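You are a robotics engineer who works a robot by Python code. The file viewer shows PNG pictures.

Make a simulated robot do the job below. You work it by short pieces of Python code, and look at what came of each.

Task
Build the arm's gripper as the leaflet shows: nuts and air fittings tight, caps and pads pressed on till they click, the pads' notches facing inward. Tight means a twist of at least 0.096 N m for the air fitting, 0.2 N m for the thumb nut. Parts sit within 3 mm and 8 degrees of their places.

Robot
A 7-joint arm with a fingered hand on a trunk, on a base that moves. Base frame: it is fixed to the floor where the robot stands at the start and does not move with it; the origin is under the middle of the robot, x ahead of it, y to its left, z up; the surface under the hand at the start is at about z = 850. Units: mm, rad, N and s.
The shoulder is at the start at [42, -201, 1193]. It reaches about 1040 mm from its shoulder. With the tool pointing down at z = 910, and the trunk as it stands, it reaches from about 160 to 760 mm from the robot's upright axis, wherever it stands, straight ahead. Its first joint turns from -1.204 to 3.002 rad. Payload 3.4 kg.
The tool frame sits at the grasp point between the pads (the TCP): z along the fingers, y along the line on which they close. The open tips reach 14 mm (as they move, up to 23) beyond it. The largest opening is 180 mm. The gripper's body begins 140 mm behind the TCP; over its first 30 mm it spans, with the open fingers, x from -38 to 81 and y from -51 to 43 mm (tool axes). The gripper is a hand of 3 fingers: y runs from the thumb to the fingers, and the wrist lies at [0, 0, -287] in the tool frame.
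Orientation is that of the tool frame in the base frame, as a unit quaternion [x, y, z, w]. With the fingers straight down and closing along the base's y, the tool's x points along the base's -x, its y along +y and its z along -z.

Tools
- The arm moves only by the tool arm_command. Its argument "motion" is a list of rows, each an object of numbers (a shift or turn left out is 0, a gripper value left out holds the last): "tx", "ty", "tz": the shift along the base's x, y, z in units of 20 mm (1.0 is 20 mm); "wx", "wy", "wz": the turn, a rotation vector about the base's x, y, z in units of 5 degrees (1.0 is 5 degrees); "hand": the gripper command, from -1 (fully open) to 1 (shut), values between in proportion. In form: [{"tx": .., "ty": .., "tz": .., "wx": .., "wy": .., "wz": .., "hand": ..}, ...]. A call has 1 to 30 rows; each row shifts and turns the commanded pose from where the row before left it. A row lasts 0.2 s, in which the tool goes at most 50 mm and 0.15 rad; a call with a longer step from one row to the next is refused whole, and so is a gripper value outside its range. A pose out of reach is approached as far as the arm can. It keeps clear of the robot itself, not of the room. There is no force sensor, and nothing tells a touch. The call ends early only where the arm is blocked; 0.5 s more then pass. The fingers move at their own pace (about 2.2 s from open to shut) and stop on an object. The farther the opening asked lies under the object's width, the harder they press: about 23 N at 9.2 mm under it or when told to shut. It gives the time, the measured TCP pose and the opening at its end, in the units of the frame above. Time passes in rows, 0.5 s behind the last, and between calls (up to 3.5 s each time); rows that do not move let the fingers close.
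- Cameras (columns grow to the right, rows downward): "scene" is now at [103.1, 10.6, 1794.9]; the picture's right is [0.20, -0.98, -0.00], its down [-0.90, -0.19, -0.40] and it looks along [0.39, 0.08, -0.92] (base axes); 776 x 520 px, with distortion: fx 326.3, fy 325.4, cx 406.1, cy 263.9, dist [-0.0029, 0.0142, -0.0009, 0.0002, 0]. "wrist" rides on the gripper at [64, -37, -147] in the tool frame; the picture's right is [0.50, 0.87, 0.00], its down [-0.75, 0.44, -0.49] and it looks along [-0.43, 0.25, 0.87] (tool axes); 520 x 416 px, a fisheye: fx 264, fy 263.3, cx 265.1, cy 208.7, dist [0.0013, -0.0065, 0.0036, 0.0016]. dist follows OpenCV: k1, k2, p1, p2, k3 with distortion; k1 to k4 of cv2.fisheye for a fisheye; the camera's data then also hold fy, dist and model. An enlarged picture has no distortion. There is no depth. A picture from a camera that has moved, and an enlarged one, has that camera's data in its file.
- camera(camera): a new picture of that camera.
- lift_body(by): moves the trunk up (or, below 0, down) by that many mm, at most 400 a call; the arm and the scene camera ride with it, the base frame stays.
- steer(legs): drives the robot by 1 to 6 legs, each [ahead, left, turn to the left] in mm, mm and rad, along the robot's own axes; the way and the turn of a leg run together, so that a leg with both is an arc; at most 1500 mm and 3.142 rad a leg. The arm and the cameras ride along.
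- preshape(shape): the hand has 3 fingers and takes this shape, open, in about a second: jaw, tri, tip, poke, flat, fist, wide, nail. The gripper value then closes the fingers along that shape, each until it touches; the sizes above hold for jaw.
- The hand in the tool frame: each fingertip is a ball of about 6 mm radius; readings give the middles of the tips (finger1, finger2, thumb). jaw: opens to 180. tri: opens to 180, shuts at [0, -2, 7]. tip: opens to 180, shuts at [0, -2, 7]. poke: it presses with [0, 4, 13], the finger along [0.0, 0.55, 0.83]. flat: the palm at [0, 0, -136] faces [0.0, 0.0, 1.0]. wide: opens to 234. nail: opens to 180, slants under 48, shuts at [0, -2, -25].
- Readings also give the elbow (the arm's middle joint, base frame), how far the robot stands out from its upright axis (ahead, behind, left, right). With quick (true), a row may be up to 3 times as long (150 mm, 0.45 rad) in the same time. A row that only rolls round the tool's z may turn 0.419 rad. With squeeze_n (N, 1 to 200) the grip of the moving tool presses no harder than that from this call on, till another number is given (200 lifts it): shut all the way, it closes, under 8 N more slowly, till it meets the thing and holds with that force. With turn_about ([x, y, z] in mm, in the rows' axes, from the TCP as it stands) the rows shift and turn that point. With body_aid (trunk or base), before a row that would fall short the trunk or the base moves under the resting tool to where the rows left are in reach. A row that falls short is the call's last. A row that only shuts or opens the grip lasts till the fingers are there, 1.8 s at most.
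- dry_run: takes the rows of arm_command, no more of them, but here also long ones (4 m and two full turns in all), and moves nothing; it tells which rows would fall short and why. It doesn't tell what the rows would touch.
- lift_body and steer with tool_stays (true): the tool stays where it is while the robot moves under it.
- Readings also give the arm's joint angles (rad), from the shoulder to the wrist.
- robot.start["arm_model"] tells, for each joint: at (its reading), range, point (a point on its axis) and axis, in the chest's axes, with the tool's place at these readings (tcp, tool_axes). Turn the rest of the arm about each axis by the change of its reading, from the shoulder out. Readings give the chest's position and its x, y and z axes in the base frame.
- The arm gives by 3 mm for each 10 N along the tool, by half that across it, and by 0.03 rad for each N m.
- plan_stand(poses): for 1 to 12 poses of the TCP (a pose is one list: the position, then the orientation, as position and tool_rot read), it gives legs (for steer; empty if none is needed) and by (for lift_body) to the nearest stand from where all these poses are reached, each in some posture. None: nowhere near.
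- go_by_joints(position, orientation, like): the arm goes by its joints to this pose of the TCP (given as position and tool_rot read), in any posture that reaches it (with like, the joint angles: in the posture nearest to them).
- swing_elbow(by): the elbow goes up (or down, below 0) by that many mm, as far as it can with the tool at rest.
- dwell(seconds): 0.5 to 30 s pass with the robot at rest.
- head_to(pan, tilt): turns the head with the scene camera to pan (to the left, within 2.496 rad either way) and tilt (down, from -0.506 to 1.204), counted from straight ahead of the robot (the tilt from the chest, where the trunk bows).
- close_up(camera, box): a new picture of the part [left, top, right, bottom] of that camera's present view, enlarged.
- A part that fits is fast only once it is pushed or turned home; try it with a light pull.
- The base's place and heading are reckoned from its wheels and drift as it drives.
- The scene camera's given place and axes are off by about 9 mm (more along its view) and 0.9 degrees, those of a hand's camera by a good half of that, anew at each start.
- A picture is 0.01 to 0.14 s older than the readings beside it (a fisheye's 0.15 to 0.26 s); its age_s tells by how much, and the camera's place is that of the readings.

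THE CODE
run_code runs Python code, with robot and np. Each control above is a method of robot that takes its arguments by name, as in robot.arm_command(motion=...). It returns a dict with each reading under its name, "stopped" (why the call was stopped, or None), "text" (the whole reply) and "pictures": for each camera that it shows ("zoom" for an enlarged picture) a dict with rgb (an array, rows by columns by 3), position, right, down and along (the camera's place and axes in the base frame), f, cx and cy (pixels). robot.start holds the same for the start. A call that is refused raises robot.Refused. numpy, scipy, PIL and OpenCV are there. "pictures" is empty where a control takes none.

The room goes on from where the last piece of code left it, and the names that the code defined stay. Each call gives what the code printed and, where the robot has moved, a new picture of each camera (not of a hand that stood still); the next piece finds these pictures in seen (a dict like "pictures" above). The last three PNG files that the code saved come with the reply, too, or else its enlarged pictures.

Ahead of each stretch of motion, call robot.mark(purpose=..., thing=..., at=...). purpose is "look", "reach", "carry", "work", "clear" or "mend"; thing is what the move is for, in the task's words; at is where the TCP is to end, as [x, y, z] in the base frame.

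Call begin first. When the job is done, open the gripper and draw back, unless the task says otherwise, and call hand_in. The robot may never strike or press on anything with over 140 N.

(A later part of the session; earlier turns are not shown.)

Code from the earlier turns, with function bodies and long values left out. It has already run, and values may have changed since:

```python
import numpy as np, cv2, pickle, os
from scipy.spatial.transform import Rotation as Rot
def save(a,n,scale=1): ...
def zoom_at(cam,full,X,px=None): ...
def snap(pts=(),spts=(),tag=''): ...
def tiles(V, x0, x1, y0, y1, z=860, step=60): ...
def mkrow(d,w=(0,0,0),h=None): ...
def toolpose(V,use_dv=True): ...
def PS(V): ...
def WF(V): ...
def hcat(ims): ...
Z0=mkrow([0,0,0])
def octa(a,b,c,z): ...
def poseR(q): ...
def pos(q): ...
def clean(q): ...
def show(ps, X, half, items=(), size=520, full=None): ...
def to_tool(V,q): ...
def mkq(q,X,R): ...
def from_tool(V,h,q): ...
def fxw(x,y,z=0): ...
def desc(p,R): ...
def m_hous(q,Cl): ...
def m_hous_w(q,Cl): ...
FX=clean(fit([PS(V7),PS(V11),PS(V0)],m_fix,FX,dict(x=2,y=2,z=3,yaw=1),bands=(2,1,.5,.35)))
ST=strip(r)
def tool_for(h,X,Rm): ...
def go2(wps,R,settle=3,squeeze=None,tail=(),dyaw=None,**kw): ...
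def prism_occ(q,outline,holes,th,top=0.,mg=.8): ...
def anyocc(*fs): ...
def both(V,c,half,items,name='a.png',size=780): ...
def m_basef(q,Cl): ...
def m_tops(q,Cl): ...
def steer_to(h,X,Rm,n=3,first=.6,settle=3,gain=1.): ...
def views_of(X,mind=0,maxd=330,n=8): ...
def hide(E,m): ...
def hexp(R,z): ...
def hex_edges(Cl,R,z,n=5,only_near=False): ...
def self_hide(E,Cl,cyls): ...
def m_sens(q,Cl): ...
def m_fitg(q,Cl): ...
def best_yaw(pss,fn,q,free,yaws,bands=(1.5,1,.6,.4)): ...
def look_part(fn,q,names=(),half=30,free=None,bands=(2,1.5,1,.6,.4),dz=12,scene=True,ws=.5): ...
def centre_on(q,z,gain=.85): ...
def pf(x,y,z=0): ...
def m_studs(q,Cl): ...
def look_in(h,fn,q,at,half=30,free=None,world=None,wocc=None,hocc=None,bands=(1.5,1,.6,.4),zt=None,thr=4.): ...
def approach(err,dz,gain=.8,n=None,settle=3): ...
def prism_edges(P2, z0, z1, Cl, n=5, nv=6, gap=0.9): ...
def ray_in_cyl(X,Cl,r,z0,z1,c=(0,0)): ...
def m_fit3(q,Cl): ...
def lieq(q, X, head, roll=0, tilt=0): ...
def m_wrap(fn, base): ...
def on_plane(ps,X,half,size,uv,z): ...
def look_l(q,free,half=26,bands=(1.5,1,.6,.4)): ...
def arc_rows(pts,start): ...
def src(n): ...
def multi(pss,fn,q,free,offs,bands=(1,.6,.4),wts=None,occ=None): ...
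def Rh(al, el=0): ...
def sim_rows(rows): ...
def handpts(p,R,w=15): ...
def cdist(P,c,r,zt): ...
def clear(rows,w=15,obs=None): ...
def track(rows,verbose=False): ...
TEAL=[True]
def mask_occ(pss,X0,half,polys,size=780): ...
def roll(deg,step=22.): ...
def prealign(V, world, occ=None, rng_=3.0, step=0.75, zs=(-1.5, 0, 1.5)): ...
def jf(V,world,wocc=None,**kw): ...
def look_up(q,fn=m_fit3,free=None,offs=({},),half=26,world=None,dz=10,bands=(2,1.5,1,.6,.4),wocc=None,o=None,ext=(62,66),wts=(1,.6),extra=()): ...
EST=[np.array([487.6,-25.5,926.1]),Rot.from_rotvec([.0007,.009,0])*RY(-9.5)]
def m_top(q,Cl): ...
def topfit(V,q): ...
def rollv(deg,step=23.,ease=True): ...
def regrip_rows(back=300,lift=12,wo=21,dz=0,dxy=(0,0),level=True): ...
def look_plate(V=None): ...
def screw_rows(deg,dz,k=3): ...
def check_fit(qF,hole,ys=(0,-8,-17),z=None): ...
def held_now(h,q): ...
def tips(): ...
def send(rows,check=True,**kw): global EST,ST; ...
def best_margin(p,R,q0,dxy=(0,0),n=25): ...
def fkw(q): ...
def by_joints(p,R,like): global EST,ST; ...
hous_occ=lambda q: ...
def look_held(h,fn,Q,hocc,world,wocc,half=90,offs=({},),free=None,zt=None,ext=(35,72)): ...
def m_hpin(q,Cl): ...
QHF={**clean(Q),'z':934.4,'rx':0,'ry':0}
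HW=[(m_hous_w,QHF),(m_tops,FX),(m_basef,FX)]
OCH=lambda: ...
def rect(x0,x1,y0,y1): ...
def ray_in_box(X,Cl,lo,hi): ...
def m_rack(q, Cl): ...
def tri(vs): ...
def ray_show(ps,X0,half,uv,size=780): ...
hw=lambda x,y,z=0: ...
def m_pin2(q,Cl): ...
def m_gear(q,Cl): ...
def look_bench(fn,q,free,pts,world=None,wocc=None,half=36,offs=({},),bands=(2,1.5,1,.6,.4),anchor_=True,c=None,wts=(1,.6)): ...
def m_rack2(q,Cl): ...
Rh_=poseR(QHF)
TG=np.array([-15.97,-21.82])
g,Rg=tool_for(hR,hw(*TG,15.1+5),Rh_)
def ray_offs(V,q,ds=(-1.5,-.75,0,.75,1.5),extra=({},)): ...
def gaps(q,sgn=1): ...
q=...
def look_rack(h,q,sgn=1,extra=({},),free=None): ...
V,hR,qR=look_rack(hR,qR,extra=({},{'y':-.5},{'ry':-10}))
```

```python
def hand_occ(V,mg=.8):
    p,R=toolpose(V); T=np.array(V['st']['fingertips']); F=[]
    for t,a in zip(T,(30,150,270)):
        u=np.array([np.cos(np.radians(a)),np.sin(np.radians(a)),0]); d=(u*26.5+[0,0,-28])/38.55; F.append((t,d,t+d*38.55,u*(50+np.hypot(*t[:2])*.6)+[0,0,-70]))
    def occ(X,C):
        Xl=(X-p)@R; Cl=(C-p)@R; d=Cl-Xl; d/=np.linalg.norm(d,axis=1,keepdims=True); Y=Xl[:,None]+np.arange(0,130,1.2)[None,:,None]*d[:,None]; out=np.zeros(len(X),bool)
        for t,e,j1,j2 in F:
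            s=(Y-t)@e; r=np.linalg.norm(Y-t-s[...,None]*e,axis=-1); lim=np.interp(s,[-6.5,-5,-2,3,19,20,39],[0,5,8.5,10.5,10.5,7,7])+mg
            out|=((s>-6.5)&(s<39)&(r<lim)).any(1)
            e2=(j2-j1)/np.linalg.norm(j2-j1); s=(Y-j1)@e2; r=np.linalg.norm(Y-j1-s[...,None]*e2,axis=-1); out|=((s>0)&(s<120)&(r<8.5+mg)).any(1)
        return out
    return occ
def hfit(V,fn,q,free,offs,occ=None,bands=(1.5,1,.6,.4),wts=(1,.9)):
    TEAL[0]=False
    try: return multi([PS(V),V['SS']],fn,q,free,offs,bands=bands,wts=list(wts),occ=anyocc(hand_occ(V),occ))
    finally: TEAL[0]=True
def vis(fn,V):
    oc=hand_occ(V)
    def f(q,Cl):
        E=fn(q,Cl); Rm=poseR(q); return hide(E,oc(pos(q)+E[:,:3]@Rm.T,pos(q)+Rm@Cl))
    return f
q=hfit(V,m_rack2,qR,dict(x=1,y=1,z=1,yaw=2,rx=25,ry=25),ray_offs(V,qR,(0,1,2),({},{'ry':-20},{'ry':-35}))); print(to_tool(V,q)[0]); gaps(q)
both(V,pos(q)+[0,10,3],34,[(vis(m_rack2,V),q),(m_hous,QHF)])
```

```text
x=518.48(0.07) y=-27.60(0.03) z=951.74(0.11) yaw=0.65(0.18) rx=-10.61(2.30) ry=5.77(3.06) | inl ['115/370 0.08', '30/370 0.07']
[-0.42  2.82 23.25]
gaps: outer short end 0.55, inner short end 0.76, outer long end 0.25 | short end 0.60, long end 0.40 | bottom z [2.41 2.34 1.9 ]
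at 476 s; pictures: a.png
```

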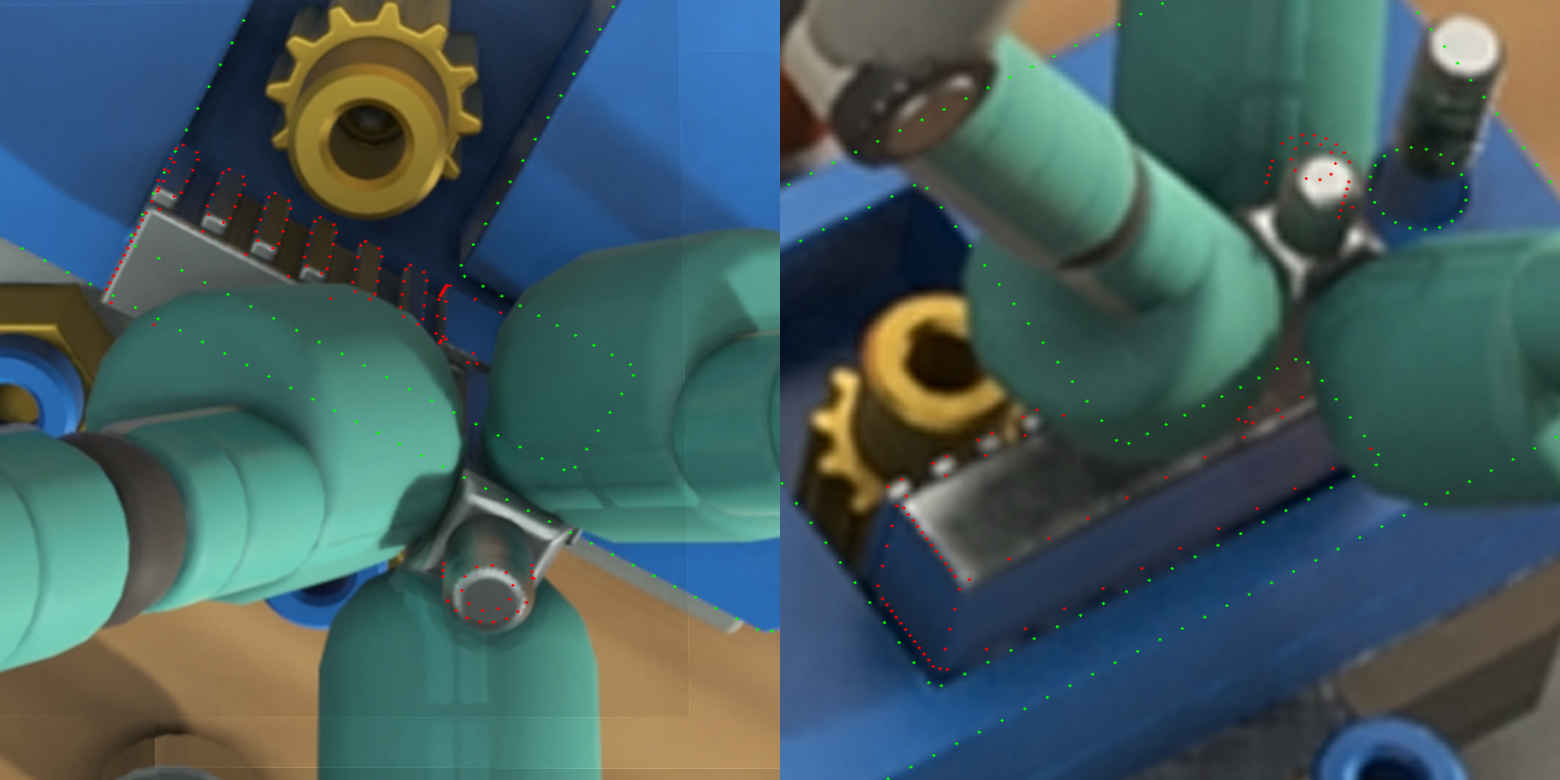

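```python
X0=pos(q)+[0,10,3]; loc=lambda X:(X-pos(QHF))@poseR(QHF)
def tri2(V,X0,half,u1,u2):
    r1,r2=ray_show(PS(V),X0,half,u1),ray_show(V['SS'],X0,half,(u2[0]-780,u2[1])); X=tri([r1,r2]); return X,np.linalg.norm(np.cross(X-r1[0],r1[1]))*2
for nm,u1,u2,m in (('pin',(489,600),(1324,179),(0,0,32)),('back corner',(103,301),(970,589),(-5.78,35.73,0)),('teeth corner',(150,207),(903,500),(4,35.73,0))):
    X,e=tri2(V,X0,34,u1,u2); print(nm,loc(X),'miss',round(e,2),'fit has',loc(pos(q)+poseR(q)@m))
save(hcat([show(V['SS'],fxw(0,-54,50),20,[(m_tops,FX),(m_hous,QHF)],520),show(V['SS'],fxw(0,54,50),20,[(m_tops,FX),(m_hous,QHF)],520),show(PS(V),fxw(0,54,50),20,[(m_tops,FX),(m_hous,QHF)],520)]),'a.png')
```

```text
pin [-17.2  -21.91  47.96] miss 0.44 fit has [-15.87 -21.19  49.34]
back corner [-22.58  13.78  16.54] miss 0.48 fit has [-22.06  14.17  17.  ]
teeth corner [-12.52  14.04  17.17] miss 0.26 fit has [-12.28  14.23  16.94]
at 476 s; pictures: a.png
```

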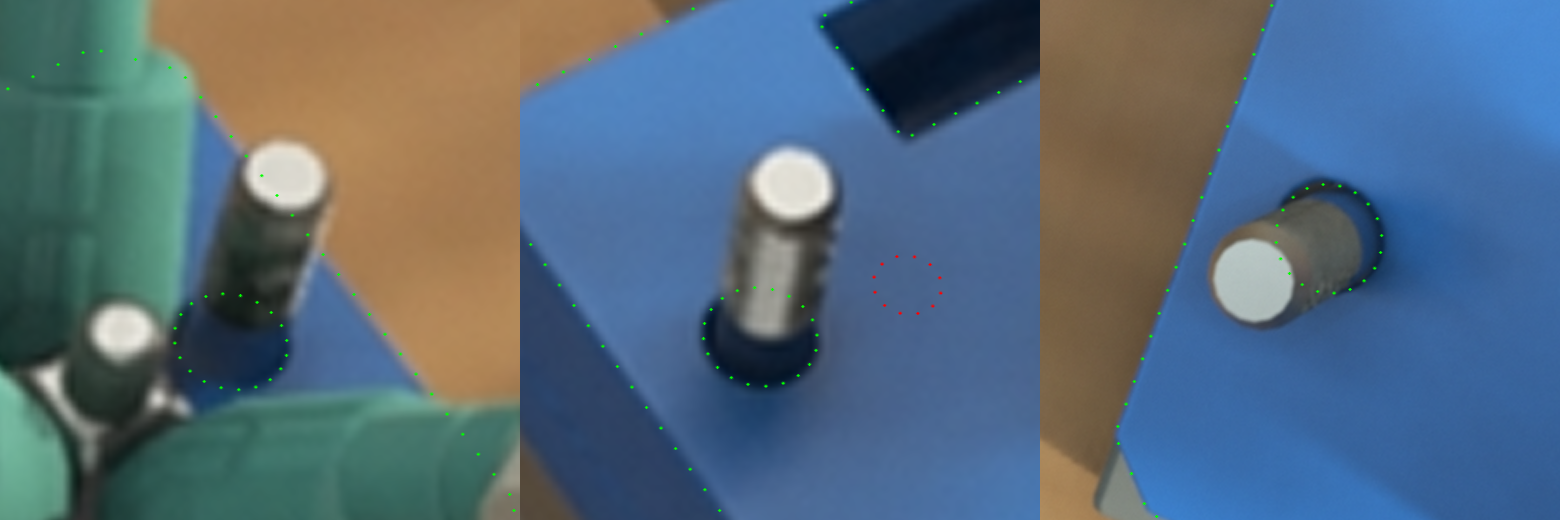

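```python
HW=[(m_hous_w,QHF),(m_studs,FX),(m_basef,FX)]
qR={**clean(q),'x':hw(-16.4,-21.8)[0],'y':hw(-16.4,-21.8)[1],'z':QHF['z']+16.8,'ry':-20,'rx':-3}; hR=to_tool(V,qR)
r=send([mkrow([.35,0,-.8],[0,.006,-.003]),mkrow([0,0,-1.5]),mkrow([0,0,-3.2])]+[Z0]*3); tips()
def look_tri(h,q,world=None,wocc=None,c=None,half=34,fn=m_rack2,pts=([0,0,0],[0,25,-8],[0,0,28],[0,-10,-10]),cc=(0,10,3)):
    q=held_now(h,q); P=pos(q); o=pos(QHF); Rm=poseR(q); world=world or HW
    V=snap(spts=[P+Rm@cc]+[o+[0,a,0] for a in (-40,40)]+[fxw(-45,30,-20),fxw(-45,-50,-20)]); tiles(V,o[0]-62,o[0]+62,o[1]-85,o[1]+85,z=915,step=70)
    for X in pts: V['wz'].append(zoom_at('wrist',V['w'],P+Rm@X))
    e0=EST[0].copy(); jf(V,world,wocc or OCH()); print('tool',desc(*toolpose(V)),'vs est',EST[0]-e0); q=from_tool(V,h,q); X0=pos(q)+Rm@cc
    both(V,X0,half,[(vis(fn,V),q)]+[world[0]]); return V,q,X0
V,q,X0=look_tri(hR,qR); gaps(q)
```

```text
t 477.5 pos [517.7, -25.1, 969.1] yaw -179.5 lean(mrad) 14 22 w 8.1 q [1.573, 1.442, -1.319, 1.993, 1.642, -1.717, 2.122] stopped None
   read-est [-1.01  0.11 -0.45] rot [3.49 2.43 3.17]
w 8.1 r [ 9.26 10.53  5.6 ] az [ 27.67 157.09 -88.98] z [6.7 7.  5.8] [0.873, -5.061]
prealign [-1.2   0.55  0.  ] 3.06
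 inl ['223/306 0.08', '194/389 0.10'] x [ 0.22  0.05  0.24 -0.1   0.14 -0.64] sd [0.12 0.2  0.11 0.86 0.59 0.57] scene [ 0.08 -0.21  0.07  0.01 -0.   -0.04]
tool [518.94 -25.63 969.71] yaw -179.61 tilt [ 22.94 -14.64] vs est [ 0.22 -0.42  0.17]
gaps: outer short end 0.85, inner short end 0.46, outer long end 0.61 | short end 0.19, long end 0.81 | bottom z [-3.73 -3.59 -3.67]
at 478 s; pictures: scene, wrist, a.png
```

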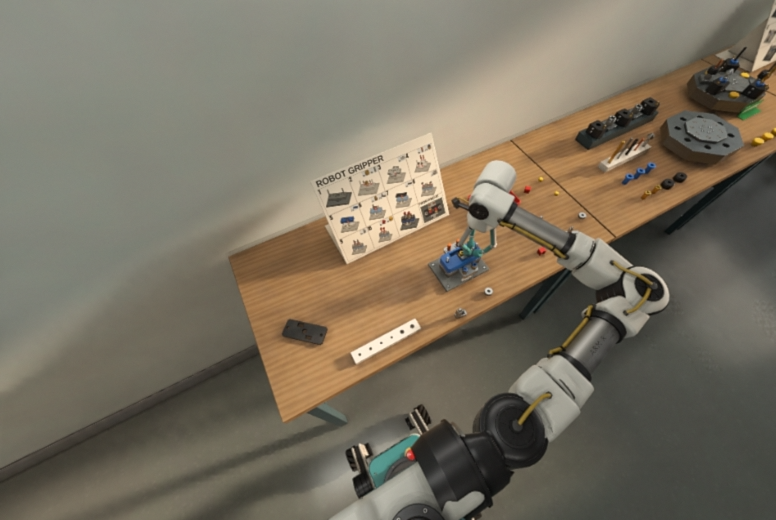

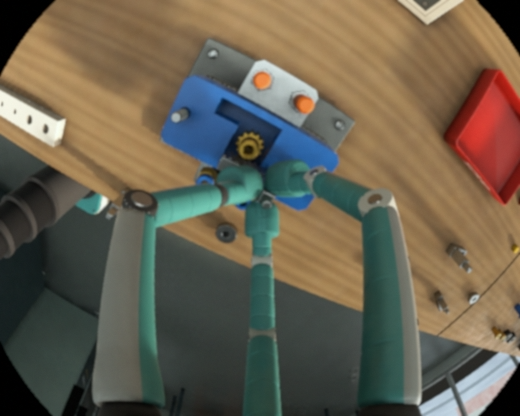

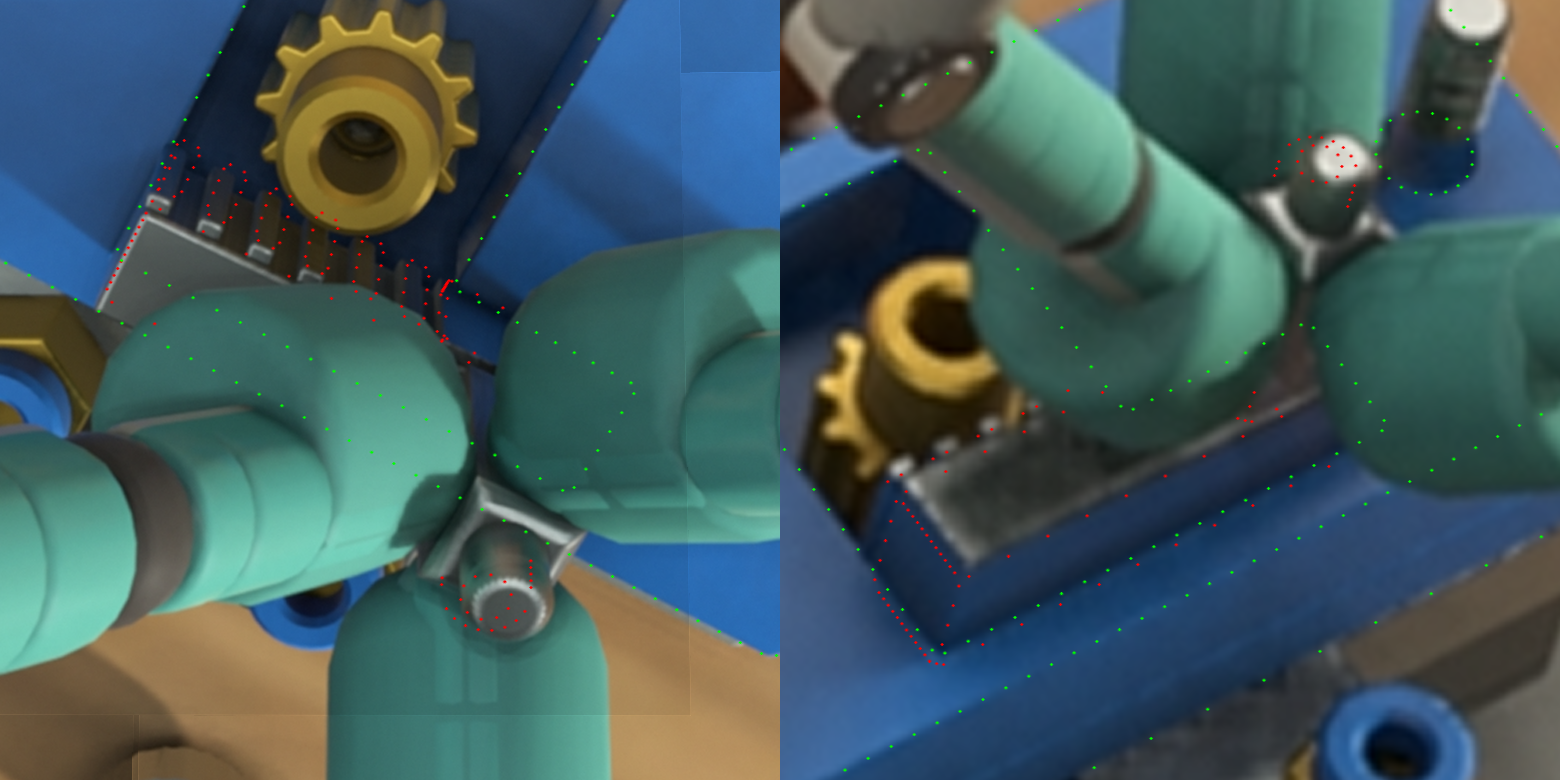

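```python
def rigid(M,X):
    M,X=np.array(M,float),np.array(X,float); R,_=Rot.align_vectors(X-X.mean(0),M-M.mean(0)); return X.mean(0)-R.apply(M.mean(0)),R.as_matrix()
Ms=[(0,0,31.6),(-5.78,35.73,0),(4,35.73,0)]; Xs=[]
for (u1,u2) in (((505,606),(1336,160)),((97,311),(975,565)),((144,214),(909,480))):
    X,e=tri2(V,X0,34,u1,u2); Xs.append(X); print(loc(X),round(e,2))
q1=mkq(q,*rigid(Ms,Xs)); q1['yaw']=.6
q2=hfit(V,m_rack2,q1,dict(x=.4,y=.4,z=.5,yaw=1.5,rx=10,ry=10),({},{'rx':10},{'rx':-10}),bands=(.8,.5,.35),occ=lambda X,C:X[:,2]<QHF['z']-.5); gaps(q1); gaps(q2); print({k:round(q1[k],2) for k in ('x','y','z','rx','ry')})
both(V,hw(-16,8,6),18,[(vis(m_rack2,V),q2),(m_hous,QHF)])
```

```text
[-16.55 -23.88  42.97] 0.01
[-22.39  13.2   14.26] 0.65
[-12.46  13.48  14.37] 0.65
x=518.91(0.13) y=-28.02(0.04) z=946.27(0.17) yaw=0.87(0.30) rx=65.10(3.11) ry=-24.98(5.48) | inl ['89/370 0.09', '25/370 0.07']
gaps: outer short end 1.04, inner short end 0.27, outer long end 0.76 | short end 1.26, long end -0.15 | bottom z [-4.25 -4.03 -0.98]
gaps: outer short end 1.50, inner short end -0.19, outer long end 0.99 | short end 1.33, long end -0.23 | bottom z [-4.12 -3.82 -1.03]
{'x': np.float64(518.61), 'y': np.float64(-28.17), 'z': np.float64(946.15), 'rx': np.float64(68.76), 'ry': np.float64(-18.26)}
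at 478 s; pictures: a.png
```

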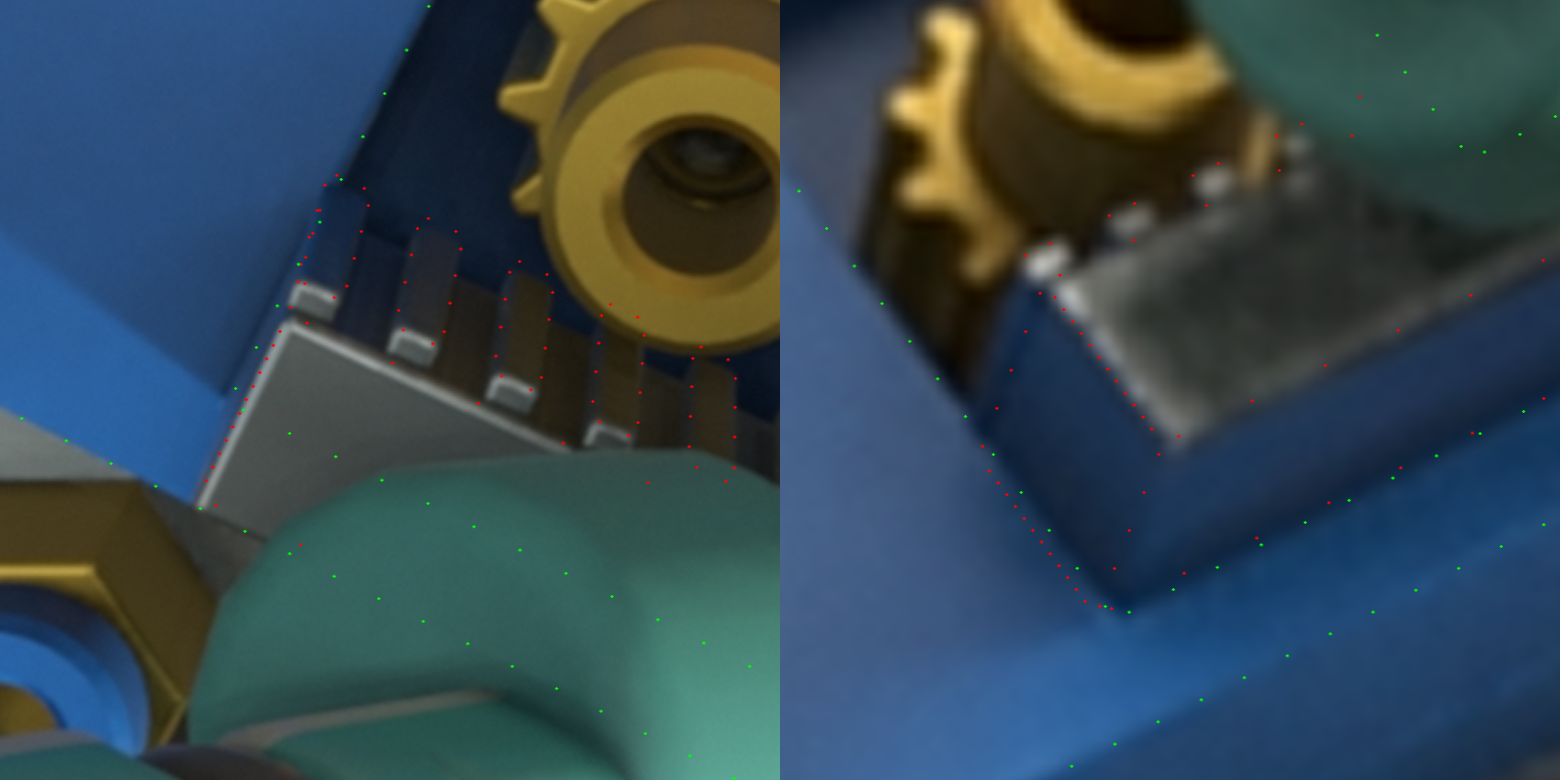

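```python
qR=clean(q2); qR['x']-=.15; hR=to_tool(V,qR)
g,Rg=tool_for(hR,hw(-16.0,-22.0,15.1-6.5),Rot.from_rotvec([.008,-.008,0]).as_matrix()@Rh_); d=g-EST[0]; rv=(Rg*EST[1].inv()).as_rotvec(); print(d,rv)
first=np.array([-.25,-.7,.2])
r=send([mkrow(first),Z0]+[mkrow((d-first)/3,rv/3)]*3+[Z0]*3); tips()
V,q,X0=look_tri(hR,qR); gaps(q)
```

```text
[ 0.22  1.27 -3.45] [-0.06  0.02 -0.01]
t 479.6 pos [518.2, -24.6, 965.6] yaw 179.8 lean(mrad) 2 -38 w 8.9 q [1.566, 1.415, -1.328, 2.012, 1.593, -1.752, 2.171] stopped None
   read-est [-0.96 -0.24 -0.66] rot [-3.94 -4.72 -0.8 ]
w 8.9 r [ 9.26 11.72  5.6 ] az [ 32.66 154.75 -91.02] z [6.3 5.9 6.6] [0.698, -5.061]
prealign [-0.85 -0.85 -0.7 ] 2.87
 inl ['215/290 0.09', '199/393 0.10'] x [ 0.15 -0.09  0.03  0.11 -0.25 -0.95] sd [0.16 0.21 0.12 0.89 0.81 0.66] scene [-0.01 -0.01 -0.01  0.03  0.01 -0.07]
tool [519.33 -26.31 965.97] yaw 179.68 tilt [-38.51   0.52] vs est [ 0.17 -1.95 -0.29]
gaps: outer short end 0.95, inner short end 0.36, outer long end 1.06 | short end -1.67, long end 2.67 | bottom z [-6.87 -6.76 -6.71]
at 480 s; pictures: scene, wrist, a.png
```

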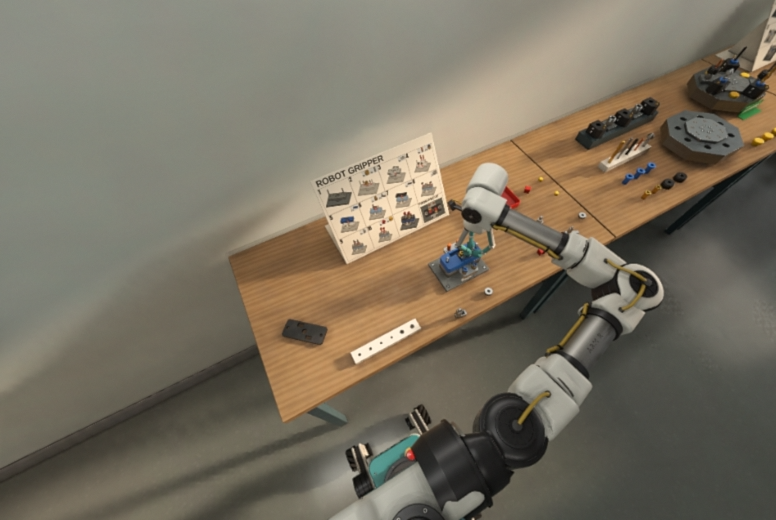

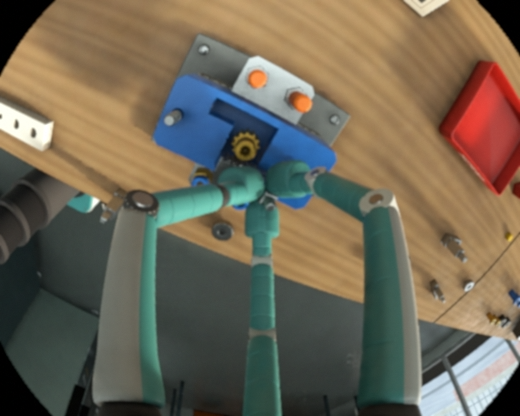

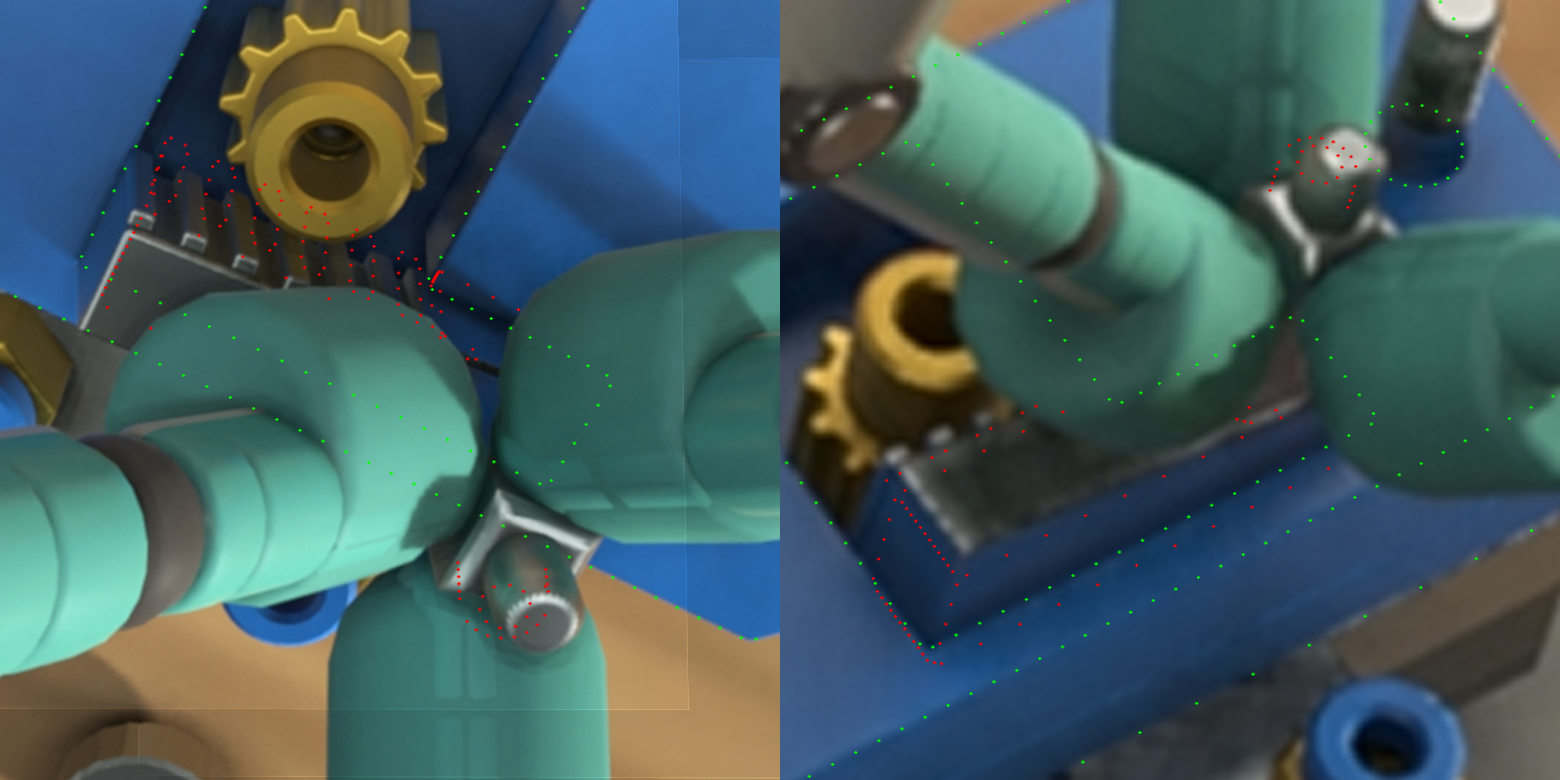

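```python
r=src('look_tri')
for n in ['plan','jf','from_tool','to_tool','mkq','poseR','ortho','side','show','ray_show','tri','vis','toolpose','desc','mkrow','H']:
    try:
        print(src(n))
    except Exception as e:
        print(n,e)
print(clean(qR)); print(EST); print(hR)
```

```text
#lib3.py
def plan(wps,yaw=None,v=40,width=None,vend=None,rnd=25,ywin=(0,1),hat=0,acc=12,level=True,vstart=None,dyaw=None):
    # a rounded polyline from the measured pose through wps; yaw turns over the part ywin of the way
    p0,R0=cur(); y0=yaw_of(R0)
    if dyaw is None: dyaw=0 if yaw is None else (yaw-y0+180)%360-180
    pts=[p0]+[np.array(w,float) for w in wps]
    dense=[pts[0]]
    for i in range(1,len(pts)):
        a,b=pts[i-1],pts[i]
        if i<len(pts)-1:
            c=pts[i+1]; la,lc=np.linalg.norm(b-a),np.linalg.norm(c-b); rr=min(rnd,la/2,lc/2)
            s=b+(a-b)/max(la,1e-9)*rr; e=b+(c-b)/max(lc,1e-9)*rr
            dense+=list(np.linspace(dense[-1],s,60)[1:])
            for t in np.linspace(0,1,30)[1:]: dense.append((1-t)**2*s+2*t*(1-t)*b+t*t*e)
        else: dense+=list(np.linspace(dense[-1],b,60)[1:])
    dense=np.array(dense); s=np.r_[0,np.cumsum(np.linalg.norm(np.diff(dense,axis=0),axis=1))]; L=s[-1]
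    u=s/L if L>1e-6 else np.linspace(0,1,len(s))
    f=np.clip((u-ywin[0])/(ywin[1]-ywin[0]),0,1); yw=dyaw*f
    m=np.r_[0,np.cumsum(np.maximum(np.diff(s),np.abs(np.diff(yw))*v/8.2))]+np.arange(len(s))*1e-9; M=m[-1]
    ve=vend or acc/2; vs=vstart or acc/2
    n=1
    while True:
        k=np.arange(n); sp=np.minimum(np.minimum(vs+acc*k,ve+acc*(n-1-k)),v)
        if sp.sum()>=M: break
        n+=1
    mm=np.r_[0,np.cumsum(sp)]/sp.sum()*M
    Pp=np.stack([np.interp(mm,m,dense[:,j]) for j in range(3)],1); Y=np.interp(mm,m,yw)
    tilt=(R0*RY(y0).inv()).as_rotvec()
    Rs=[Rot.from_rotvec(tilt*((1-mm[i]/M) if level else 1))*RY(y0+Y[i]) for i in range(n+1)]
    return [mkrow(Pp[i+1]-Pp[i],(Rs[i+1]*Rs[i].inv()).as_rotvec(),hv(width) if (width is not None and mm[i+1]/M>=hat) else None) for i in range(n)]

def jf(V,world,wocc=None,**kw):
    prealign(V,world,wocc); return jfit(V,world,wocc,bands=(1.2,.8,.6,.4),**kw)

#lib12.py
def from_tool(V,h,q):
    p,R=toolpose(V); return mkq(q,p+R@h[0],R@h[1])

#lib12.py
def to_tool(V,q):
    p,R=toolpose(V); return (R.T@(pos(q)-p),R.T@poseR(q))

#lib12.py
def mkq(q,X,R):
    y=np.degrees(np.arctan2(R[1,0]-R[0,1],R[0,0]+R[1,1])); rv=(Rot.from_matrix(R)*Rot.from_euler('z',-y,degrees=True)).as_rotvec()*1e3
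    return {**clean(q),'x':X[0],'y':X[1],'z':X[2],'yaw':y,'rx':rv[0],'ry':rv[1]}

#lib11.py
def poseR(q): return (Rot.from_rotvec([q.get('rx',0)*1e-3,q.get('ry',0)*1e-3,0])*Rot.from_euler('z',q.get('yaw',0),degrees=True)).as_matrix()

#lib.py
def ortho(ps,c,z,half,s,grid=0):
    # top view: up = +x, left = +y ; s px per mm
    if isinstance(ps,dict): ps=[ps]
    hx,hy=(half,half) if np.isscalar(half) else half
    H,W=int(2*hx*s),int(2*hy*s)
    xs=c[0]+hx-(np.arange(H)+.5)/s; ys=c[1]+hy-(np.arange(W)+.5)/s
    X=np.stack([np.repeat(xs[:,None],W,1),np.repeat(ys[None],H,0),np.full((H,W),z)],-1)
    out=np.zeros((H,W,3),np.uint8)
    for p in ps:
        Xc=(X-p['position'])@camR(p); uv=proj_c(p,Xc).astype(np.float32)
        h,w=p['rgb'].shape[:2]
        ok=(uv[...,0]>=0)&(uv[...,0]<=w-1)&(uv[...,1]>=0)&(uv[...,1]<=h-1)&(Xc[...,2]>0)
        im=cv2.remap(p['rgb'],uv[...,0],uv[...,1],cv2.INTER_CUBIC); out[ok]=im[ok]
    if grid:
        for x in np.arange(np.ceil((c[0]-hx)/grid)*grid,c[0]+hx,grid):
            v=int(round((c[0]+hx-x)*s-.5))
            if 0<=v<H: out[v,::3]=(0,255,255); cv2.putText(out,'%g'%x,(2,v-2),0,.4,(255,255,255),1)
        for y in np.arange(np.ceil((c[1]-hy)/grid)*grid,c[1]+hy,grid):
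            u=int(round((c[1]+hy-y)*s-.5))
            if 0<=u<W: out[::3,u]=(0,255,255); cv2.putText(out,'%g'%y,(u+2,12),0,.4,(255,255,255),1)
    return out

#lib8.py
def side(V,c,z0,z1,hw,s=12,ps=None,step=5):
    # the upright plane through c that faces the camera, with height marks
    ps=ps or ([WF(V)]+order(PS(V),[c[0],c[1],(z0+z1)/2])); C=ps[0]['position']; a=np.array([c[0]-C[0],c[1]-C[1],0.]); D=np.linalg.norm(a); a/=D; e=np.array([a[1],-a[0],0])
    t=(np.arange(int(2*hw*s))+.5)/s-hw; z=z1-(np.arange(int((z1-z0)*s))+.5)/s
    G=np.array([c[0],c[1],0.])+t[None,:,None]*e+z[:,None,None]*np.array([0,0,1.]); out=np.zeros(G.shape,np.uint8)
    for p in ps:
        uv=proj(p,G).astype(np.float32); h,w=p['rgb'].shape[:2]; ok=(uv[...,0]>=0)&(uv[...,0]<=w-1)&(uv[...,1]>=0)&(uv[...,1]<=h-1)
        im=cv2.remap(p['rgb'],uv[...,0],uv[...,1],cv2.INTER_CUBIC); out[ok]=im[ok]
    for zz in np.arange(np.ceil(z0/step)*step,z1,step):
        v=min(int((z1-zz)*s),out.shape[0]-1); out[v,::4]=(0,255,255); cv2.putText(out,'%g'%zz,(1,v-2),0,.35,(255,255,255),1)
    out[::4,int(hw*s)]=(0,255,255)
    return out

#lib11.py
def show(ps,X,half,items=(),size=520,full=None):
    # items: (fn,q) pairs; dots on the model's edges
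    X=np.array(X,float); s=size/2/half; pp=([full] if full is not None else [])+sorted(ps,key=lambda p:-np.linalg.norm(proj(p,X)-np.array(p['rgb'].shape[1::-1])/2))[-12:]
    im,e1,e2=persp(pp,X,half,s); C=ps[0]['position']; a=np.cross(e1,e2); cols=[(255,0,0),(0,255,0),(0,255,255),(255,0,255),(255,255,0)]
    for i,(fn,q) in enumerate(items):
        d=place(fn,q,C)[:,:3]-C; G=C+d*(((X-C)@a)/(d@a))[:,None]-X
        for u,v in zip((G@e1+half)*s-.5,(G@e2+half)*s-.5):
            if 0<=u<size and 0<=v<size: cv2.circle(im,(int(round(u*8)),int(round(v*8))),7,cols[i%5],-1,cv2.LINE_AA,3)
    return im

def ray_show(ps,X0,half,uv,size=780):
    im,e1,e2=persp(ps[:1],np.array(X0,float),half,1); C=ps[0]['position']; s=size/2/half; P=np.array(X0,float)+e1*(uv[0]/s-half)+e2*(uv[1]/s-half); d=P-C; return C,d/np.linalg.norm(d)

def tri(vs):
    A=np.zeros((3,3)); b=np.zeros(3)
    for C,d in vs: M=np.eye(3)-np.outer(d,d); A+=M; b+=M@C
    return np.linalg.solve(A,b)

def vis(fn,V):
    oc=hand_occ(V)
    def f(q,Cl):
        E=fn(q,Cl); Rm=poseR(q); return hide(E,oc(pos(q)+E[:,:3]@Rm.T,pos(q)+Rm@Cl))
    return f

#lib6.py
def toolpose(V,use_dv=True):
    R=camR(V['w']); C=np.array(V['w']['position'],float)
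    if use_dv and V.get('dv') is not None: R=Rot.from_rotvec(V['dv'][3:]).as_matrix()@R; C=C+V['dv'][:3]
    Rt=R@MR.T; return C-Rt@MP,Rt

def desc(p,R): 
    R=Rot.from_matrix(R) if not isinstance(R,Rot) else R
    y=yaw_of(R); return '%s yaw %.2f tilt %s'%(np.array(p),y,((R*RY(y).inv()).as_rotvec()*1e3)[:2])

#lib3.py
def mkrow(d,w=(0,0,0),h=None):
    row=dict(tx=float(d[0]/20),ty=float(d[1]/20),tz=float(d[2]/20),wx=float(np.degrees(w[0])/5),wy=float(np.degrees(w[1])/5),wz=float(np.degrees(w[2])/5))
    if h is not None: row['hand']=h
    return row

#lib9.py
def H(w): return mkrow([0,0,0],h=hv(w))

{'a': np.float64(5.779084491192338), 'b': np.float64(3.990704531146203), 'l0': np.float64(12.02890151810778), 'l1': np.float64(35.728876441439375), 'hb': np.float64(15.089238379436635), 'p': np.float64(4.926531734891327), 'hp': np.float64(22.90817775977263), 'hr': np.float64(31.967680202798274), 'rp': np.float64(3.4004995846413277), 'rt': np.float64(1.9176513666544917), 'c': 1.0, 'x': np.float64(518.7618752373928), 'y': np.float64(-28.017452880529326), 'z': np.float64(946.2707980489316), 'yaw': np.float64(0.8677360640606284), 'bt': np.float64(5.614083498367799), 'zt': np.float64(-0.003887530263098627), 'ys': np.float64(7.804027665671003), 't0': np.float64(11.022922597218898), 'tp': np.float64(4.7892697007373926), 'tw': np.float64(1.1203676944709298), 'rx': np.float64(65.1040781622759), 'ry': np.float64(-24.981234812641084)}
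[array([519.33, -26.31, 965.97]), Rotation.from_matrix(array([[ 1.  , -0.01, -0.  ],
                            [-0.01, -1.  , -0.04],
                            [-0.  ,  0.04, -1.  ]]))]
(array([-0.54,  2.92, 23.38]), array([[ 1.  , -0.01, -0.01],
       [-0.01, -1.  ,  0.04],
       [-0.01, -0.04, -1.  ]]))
at 480 s; pictures: none, as the robot has not moved
```

```python
V,q,X0=look_tri(hR,qR)
print(clean(q)); print(X0)
save(V['w']['rgb'],'b.png')
save(hcat([show(ps,X0,34,[],780,full=f) for ps,f in ((PS(V),WF(V)),(V.get('SS'),None))]),'c.png')
```

```text
prealign [-0.85 -0.85 -0.7 ] 2.84
 inl ['216/291 0.09', '197/397 0.10'] x [ 0.17 -0.09  0.04  0.11 -0.2  -0.99] sd [0.16 0.21 0.12 0.89 0.83 0.67] scene [ 0.01 -0.01 -0.01  0.03  0.   -0.05]
tool [519.33 -26.32 965.98] yaw 179.68 tilt [-38.51   0.58] vs est [ 0.01 -0.    0.01]
{'a': np.float64(5.779084491192338), 'b': np.float64(3.990704531146203), 'l0': np.float64(12.02890151810778), 'l1': np.float64(35.728876441439375), 'hb': np.float64(15.089238379436635), 'p': np.float64(4.926531734891327), 'hp': np.float64(22.90817775977263), 'hr': np.float64(31.967680202798274), 'rp': np.float64(3.4004995846413277), 'rt': np.float64(1.9176513666544917), 'c': 1.0, 'x': np.float64(518.7667925725335), 'y': np.float64(-30.128443960176234), 'z': np.float64(942.7382255722623), 'yaw': np.float64(0.16488534286683842), 'bt': np.float64(5.614083498367799), 'zt': np.float64(-0.003887530263098627), 'ys': np.float64(7.804027665671003), 't0': np.float64(11.022922597218898), 'tp': np.float64(4.7892697007373926), 'tw': np.float64(1.1203676944709298), 'rx': np.float64(3.5257702823833132), 'ry': np.float64(-10.283929443211832)}
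[518.71 -20.14 945.77]
at 480 s; pictures: a.png, b.png, c.png
```

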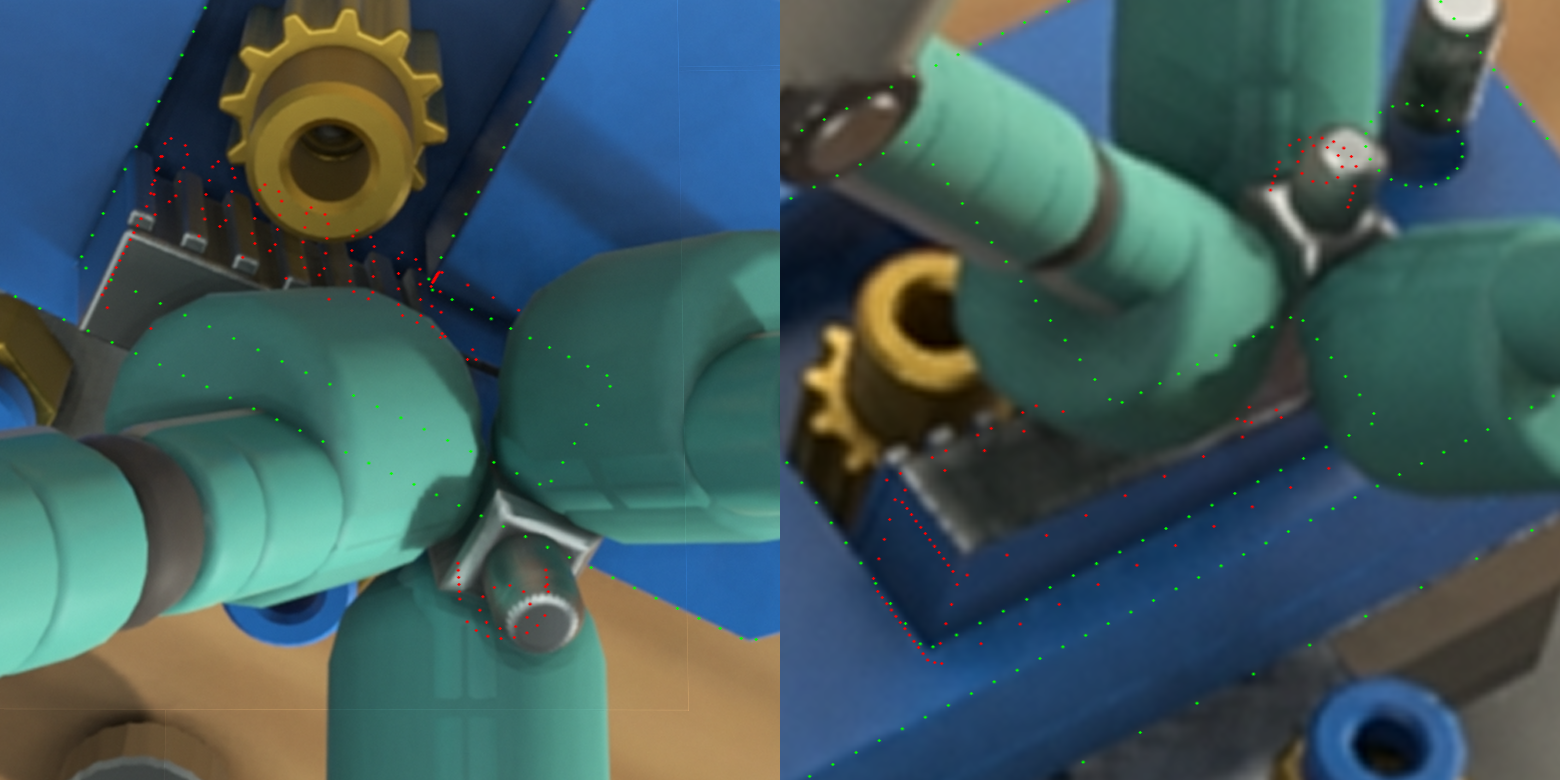

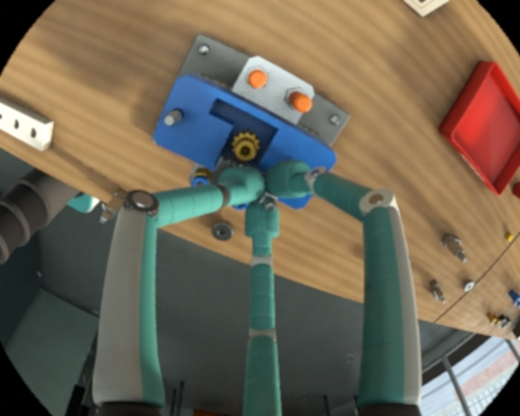

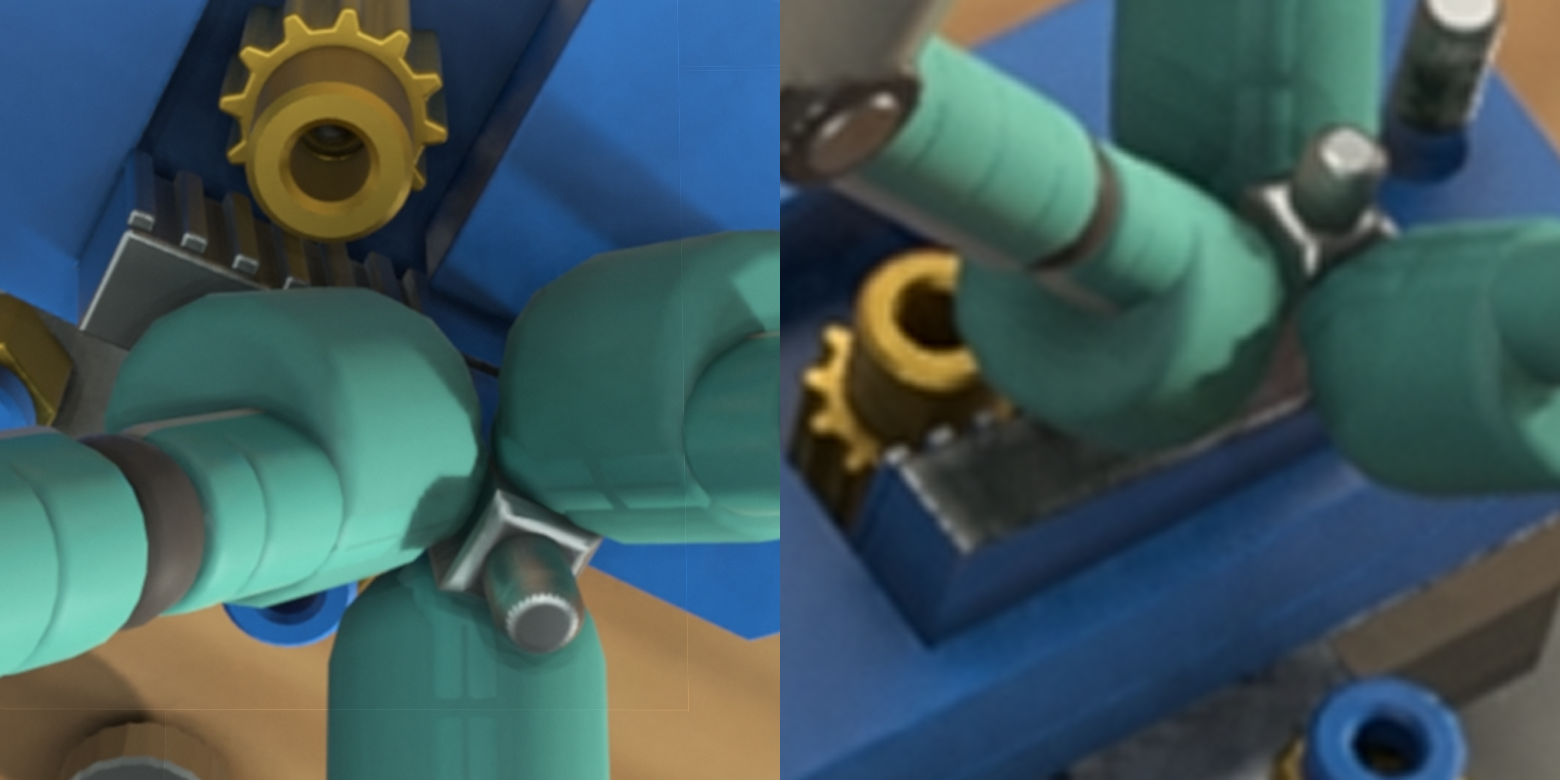

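```python
Xp,e1=tri2(V,X0,34,(541,623),(1347,150)); Xb,e2=tri2(V,X0,34,(80,330),(968,552)); Xt,e3=tri2(V,X0,34,(130,231),(903,462))
print(Xp,e1,Xb,e2,Xt,e3)
Ms=[[0,0,31.6],[-5.78,35.73,0],[3.99,35.73,0]]
X,Rm=rigid(Ms,[Xp,Xb,Xt]); q1=mkq(qR,X,Rm); print({k:round(float(q1[k]),2) for k in ('x','y','z','yaw','rx','ry')})
print([X+Rm@m-x for m,x in zip(Ms,[Xp,Xb,Xt])])
gaps(q1)
print('loc',loc(Xp),loc(Xb),loc(Xt))
both(V,X0,34,[(vis(m_rack2,V),q1),HW[0]])
print(tips()); print(ST['opening'] if 'opening' in ST else ST)
```

```text
[518.54 -33.24 974.7 ] 0.18491235161703987 [512.32   6.12 948.51] 0.27514139538619314 [522.5    6.18 948.82] 0.275692750020433
{'x': 519.11, 'y': -29.07, 'z': 943.59, 'yaw': 1.22, 'rx': 140.89, 'ry': -18.6}
[array([-0.01, -0.27,  0.17]), array([ 0.22,  0.07, -0.04]), array([-0.21,  0.2 , -0.14])]
gaps: outer short end 1.68, inner short end -0.37, outer long end 0.86 | short end 1.47, long end 0.00 | bottom z [-7.56 -7.32 -0.88]
loc [-16.03 -27.17  40.3 ] [-22.05  12.22  14.11] [-11.86  12.23  14.42]
w 8.9 r [ 9.26 11.72  5.6 ] az [ 32.66 154.75 -91.02] z [6.3 5.9 6.6] [0.698, -5.061]
None
{'stopped': None, 'text': "t: 479.6\nposition: [518.2, -24.6, 965.6]\ntool_rot: [1.0, -0.002, 0.001, 0.019]\nwidth: 8.9\nshape: jaw\nfingertips: [[7.8, 5.0, 6.3], [-10.6, 5.0, 5.9], [-0.1, -5.6, 6.6]]\njoint angles: [1.566, 1.415, -1.328, 2.012, 1.593, -1.752, 2.171]\nelbow: [171.7, -123.1, 1196.2]\njoints allow a turn about the tool's z of: [0.698, -5.061]\ntrunk travel left (down, up): [-303.0, 240.0]\nrobot x, y, heading: [36.0, 454.0, 0.002]\nstands out: [564.0, 268.0, 260.0, 658.0]\nchest position: [61.0, 445.0, 1197.3]\nchest axes: [[0.9974, 0.0033, -0.0713], [-0.0029, 1.0, 0.0068], [0.0713, -0.0066, 0.9974]]\nhead pan, tilt: [-0.499, 1.03]", 't': 479.6, 'position':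 [518.2, -24.6, 965.6], 'tool_rot': [1.0, -0.002, 0.001, 0.019], 'width': 8.9, 'shape': 'jaw', 'fingertips': [[7.8, 5.0, 6.3], [-10.6, 5.0, 5.9], [-0.1, -5.6, 6.6]], 'joint angles': [1.566, 1.415, -1.328, 2.012, 1.593, -1.752, 2.171], 'elbow': [171.7, -123.1, 1196.2], "joints allow a turn about the tool's z of": [0.698, -5.061], 'trunk travel left (down, up)': [-303.0, 240.0], 'robot x, y, heading': [36.0, 454.0, 0.002], 'stands out': [564.0, 268.0, 260.0, 658.0], 'chest position': [61.0, 445.0, 1197.3], 'chest axes': [[0.9974, 0.0033, -0.0713], [-0.0029, 1.0, 0.0068], [0.0713, -0.0066, 0.9974]], 'head pan, tilt': [-0.499, 1.03]}
at 480 s; pictures: a.png
```

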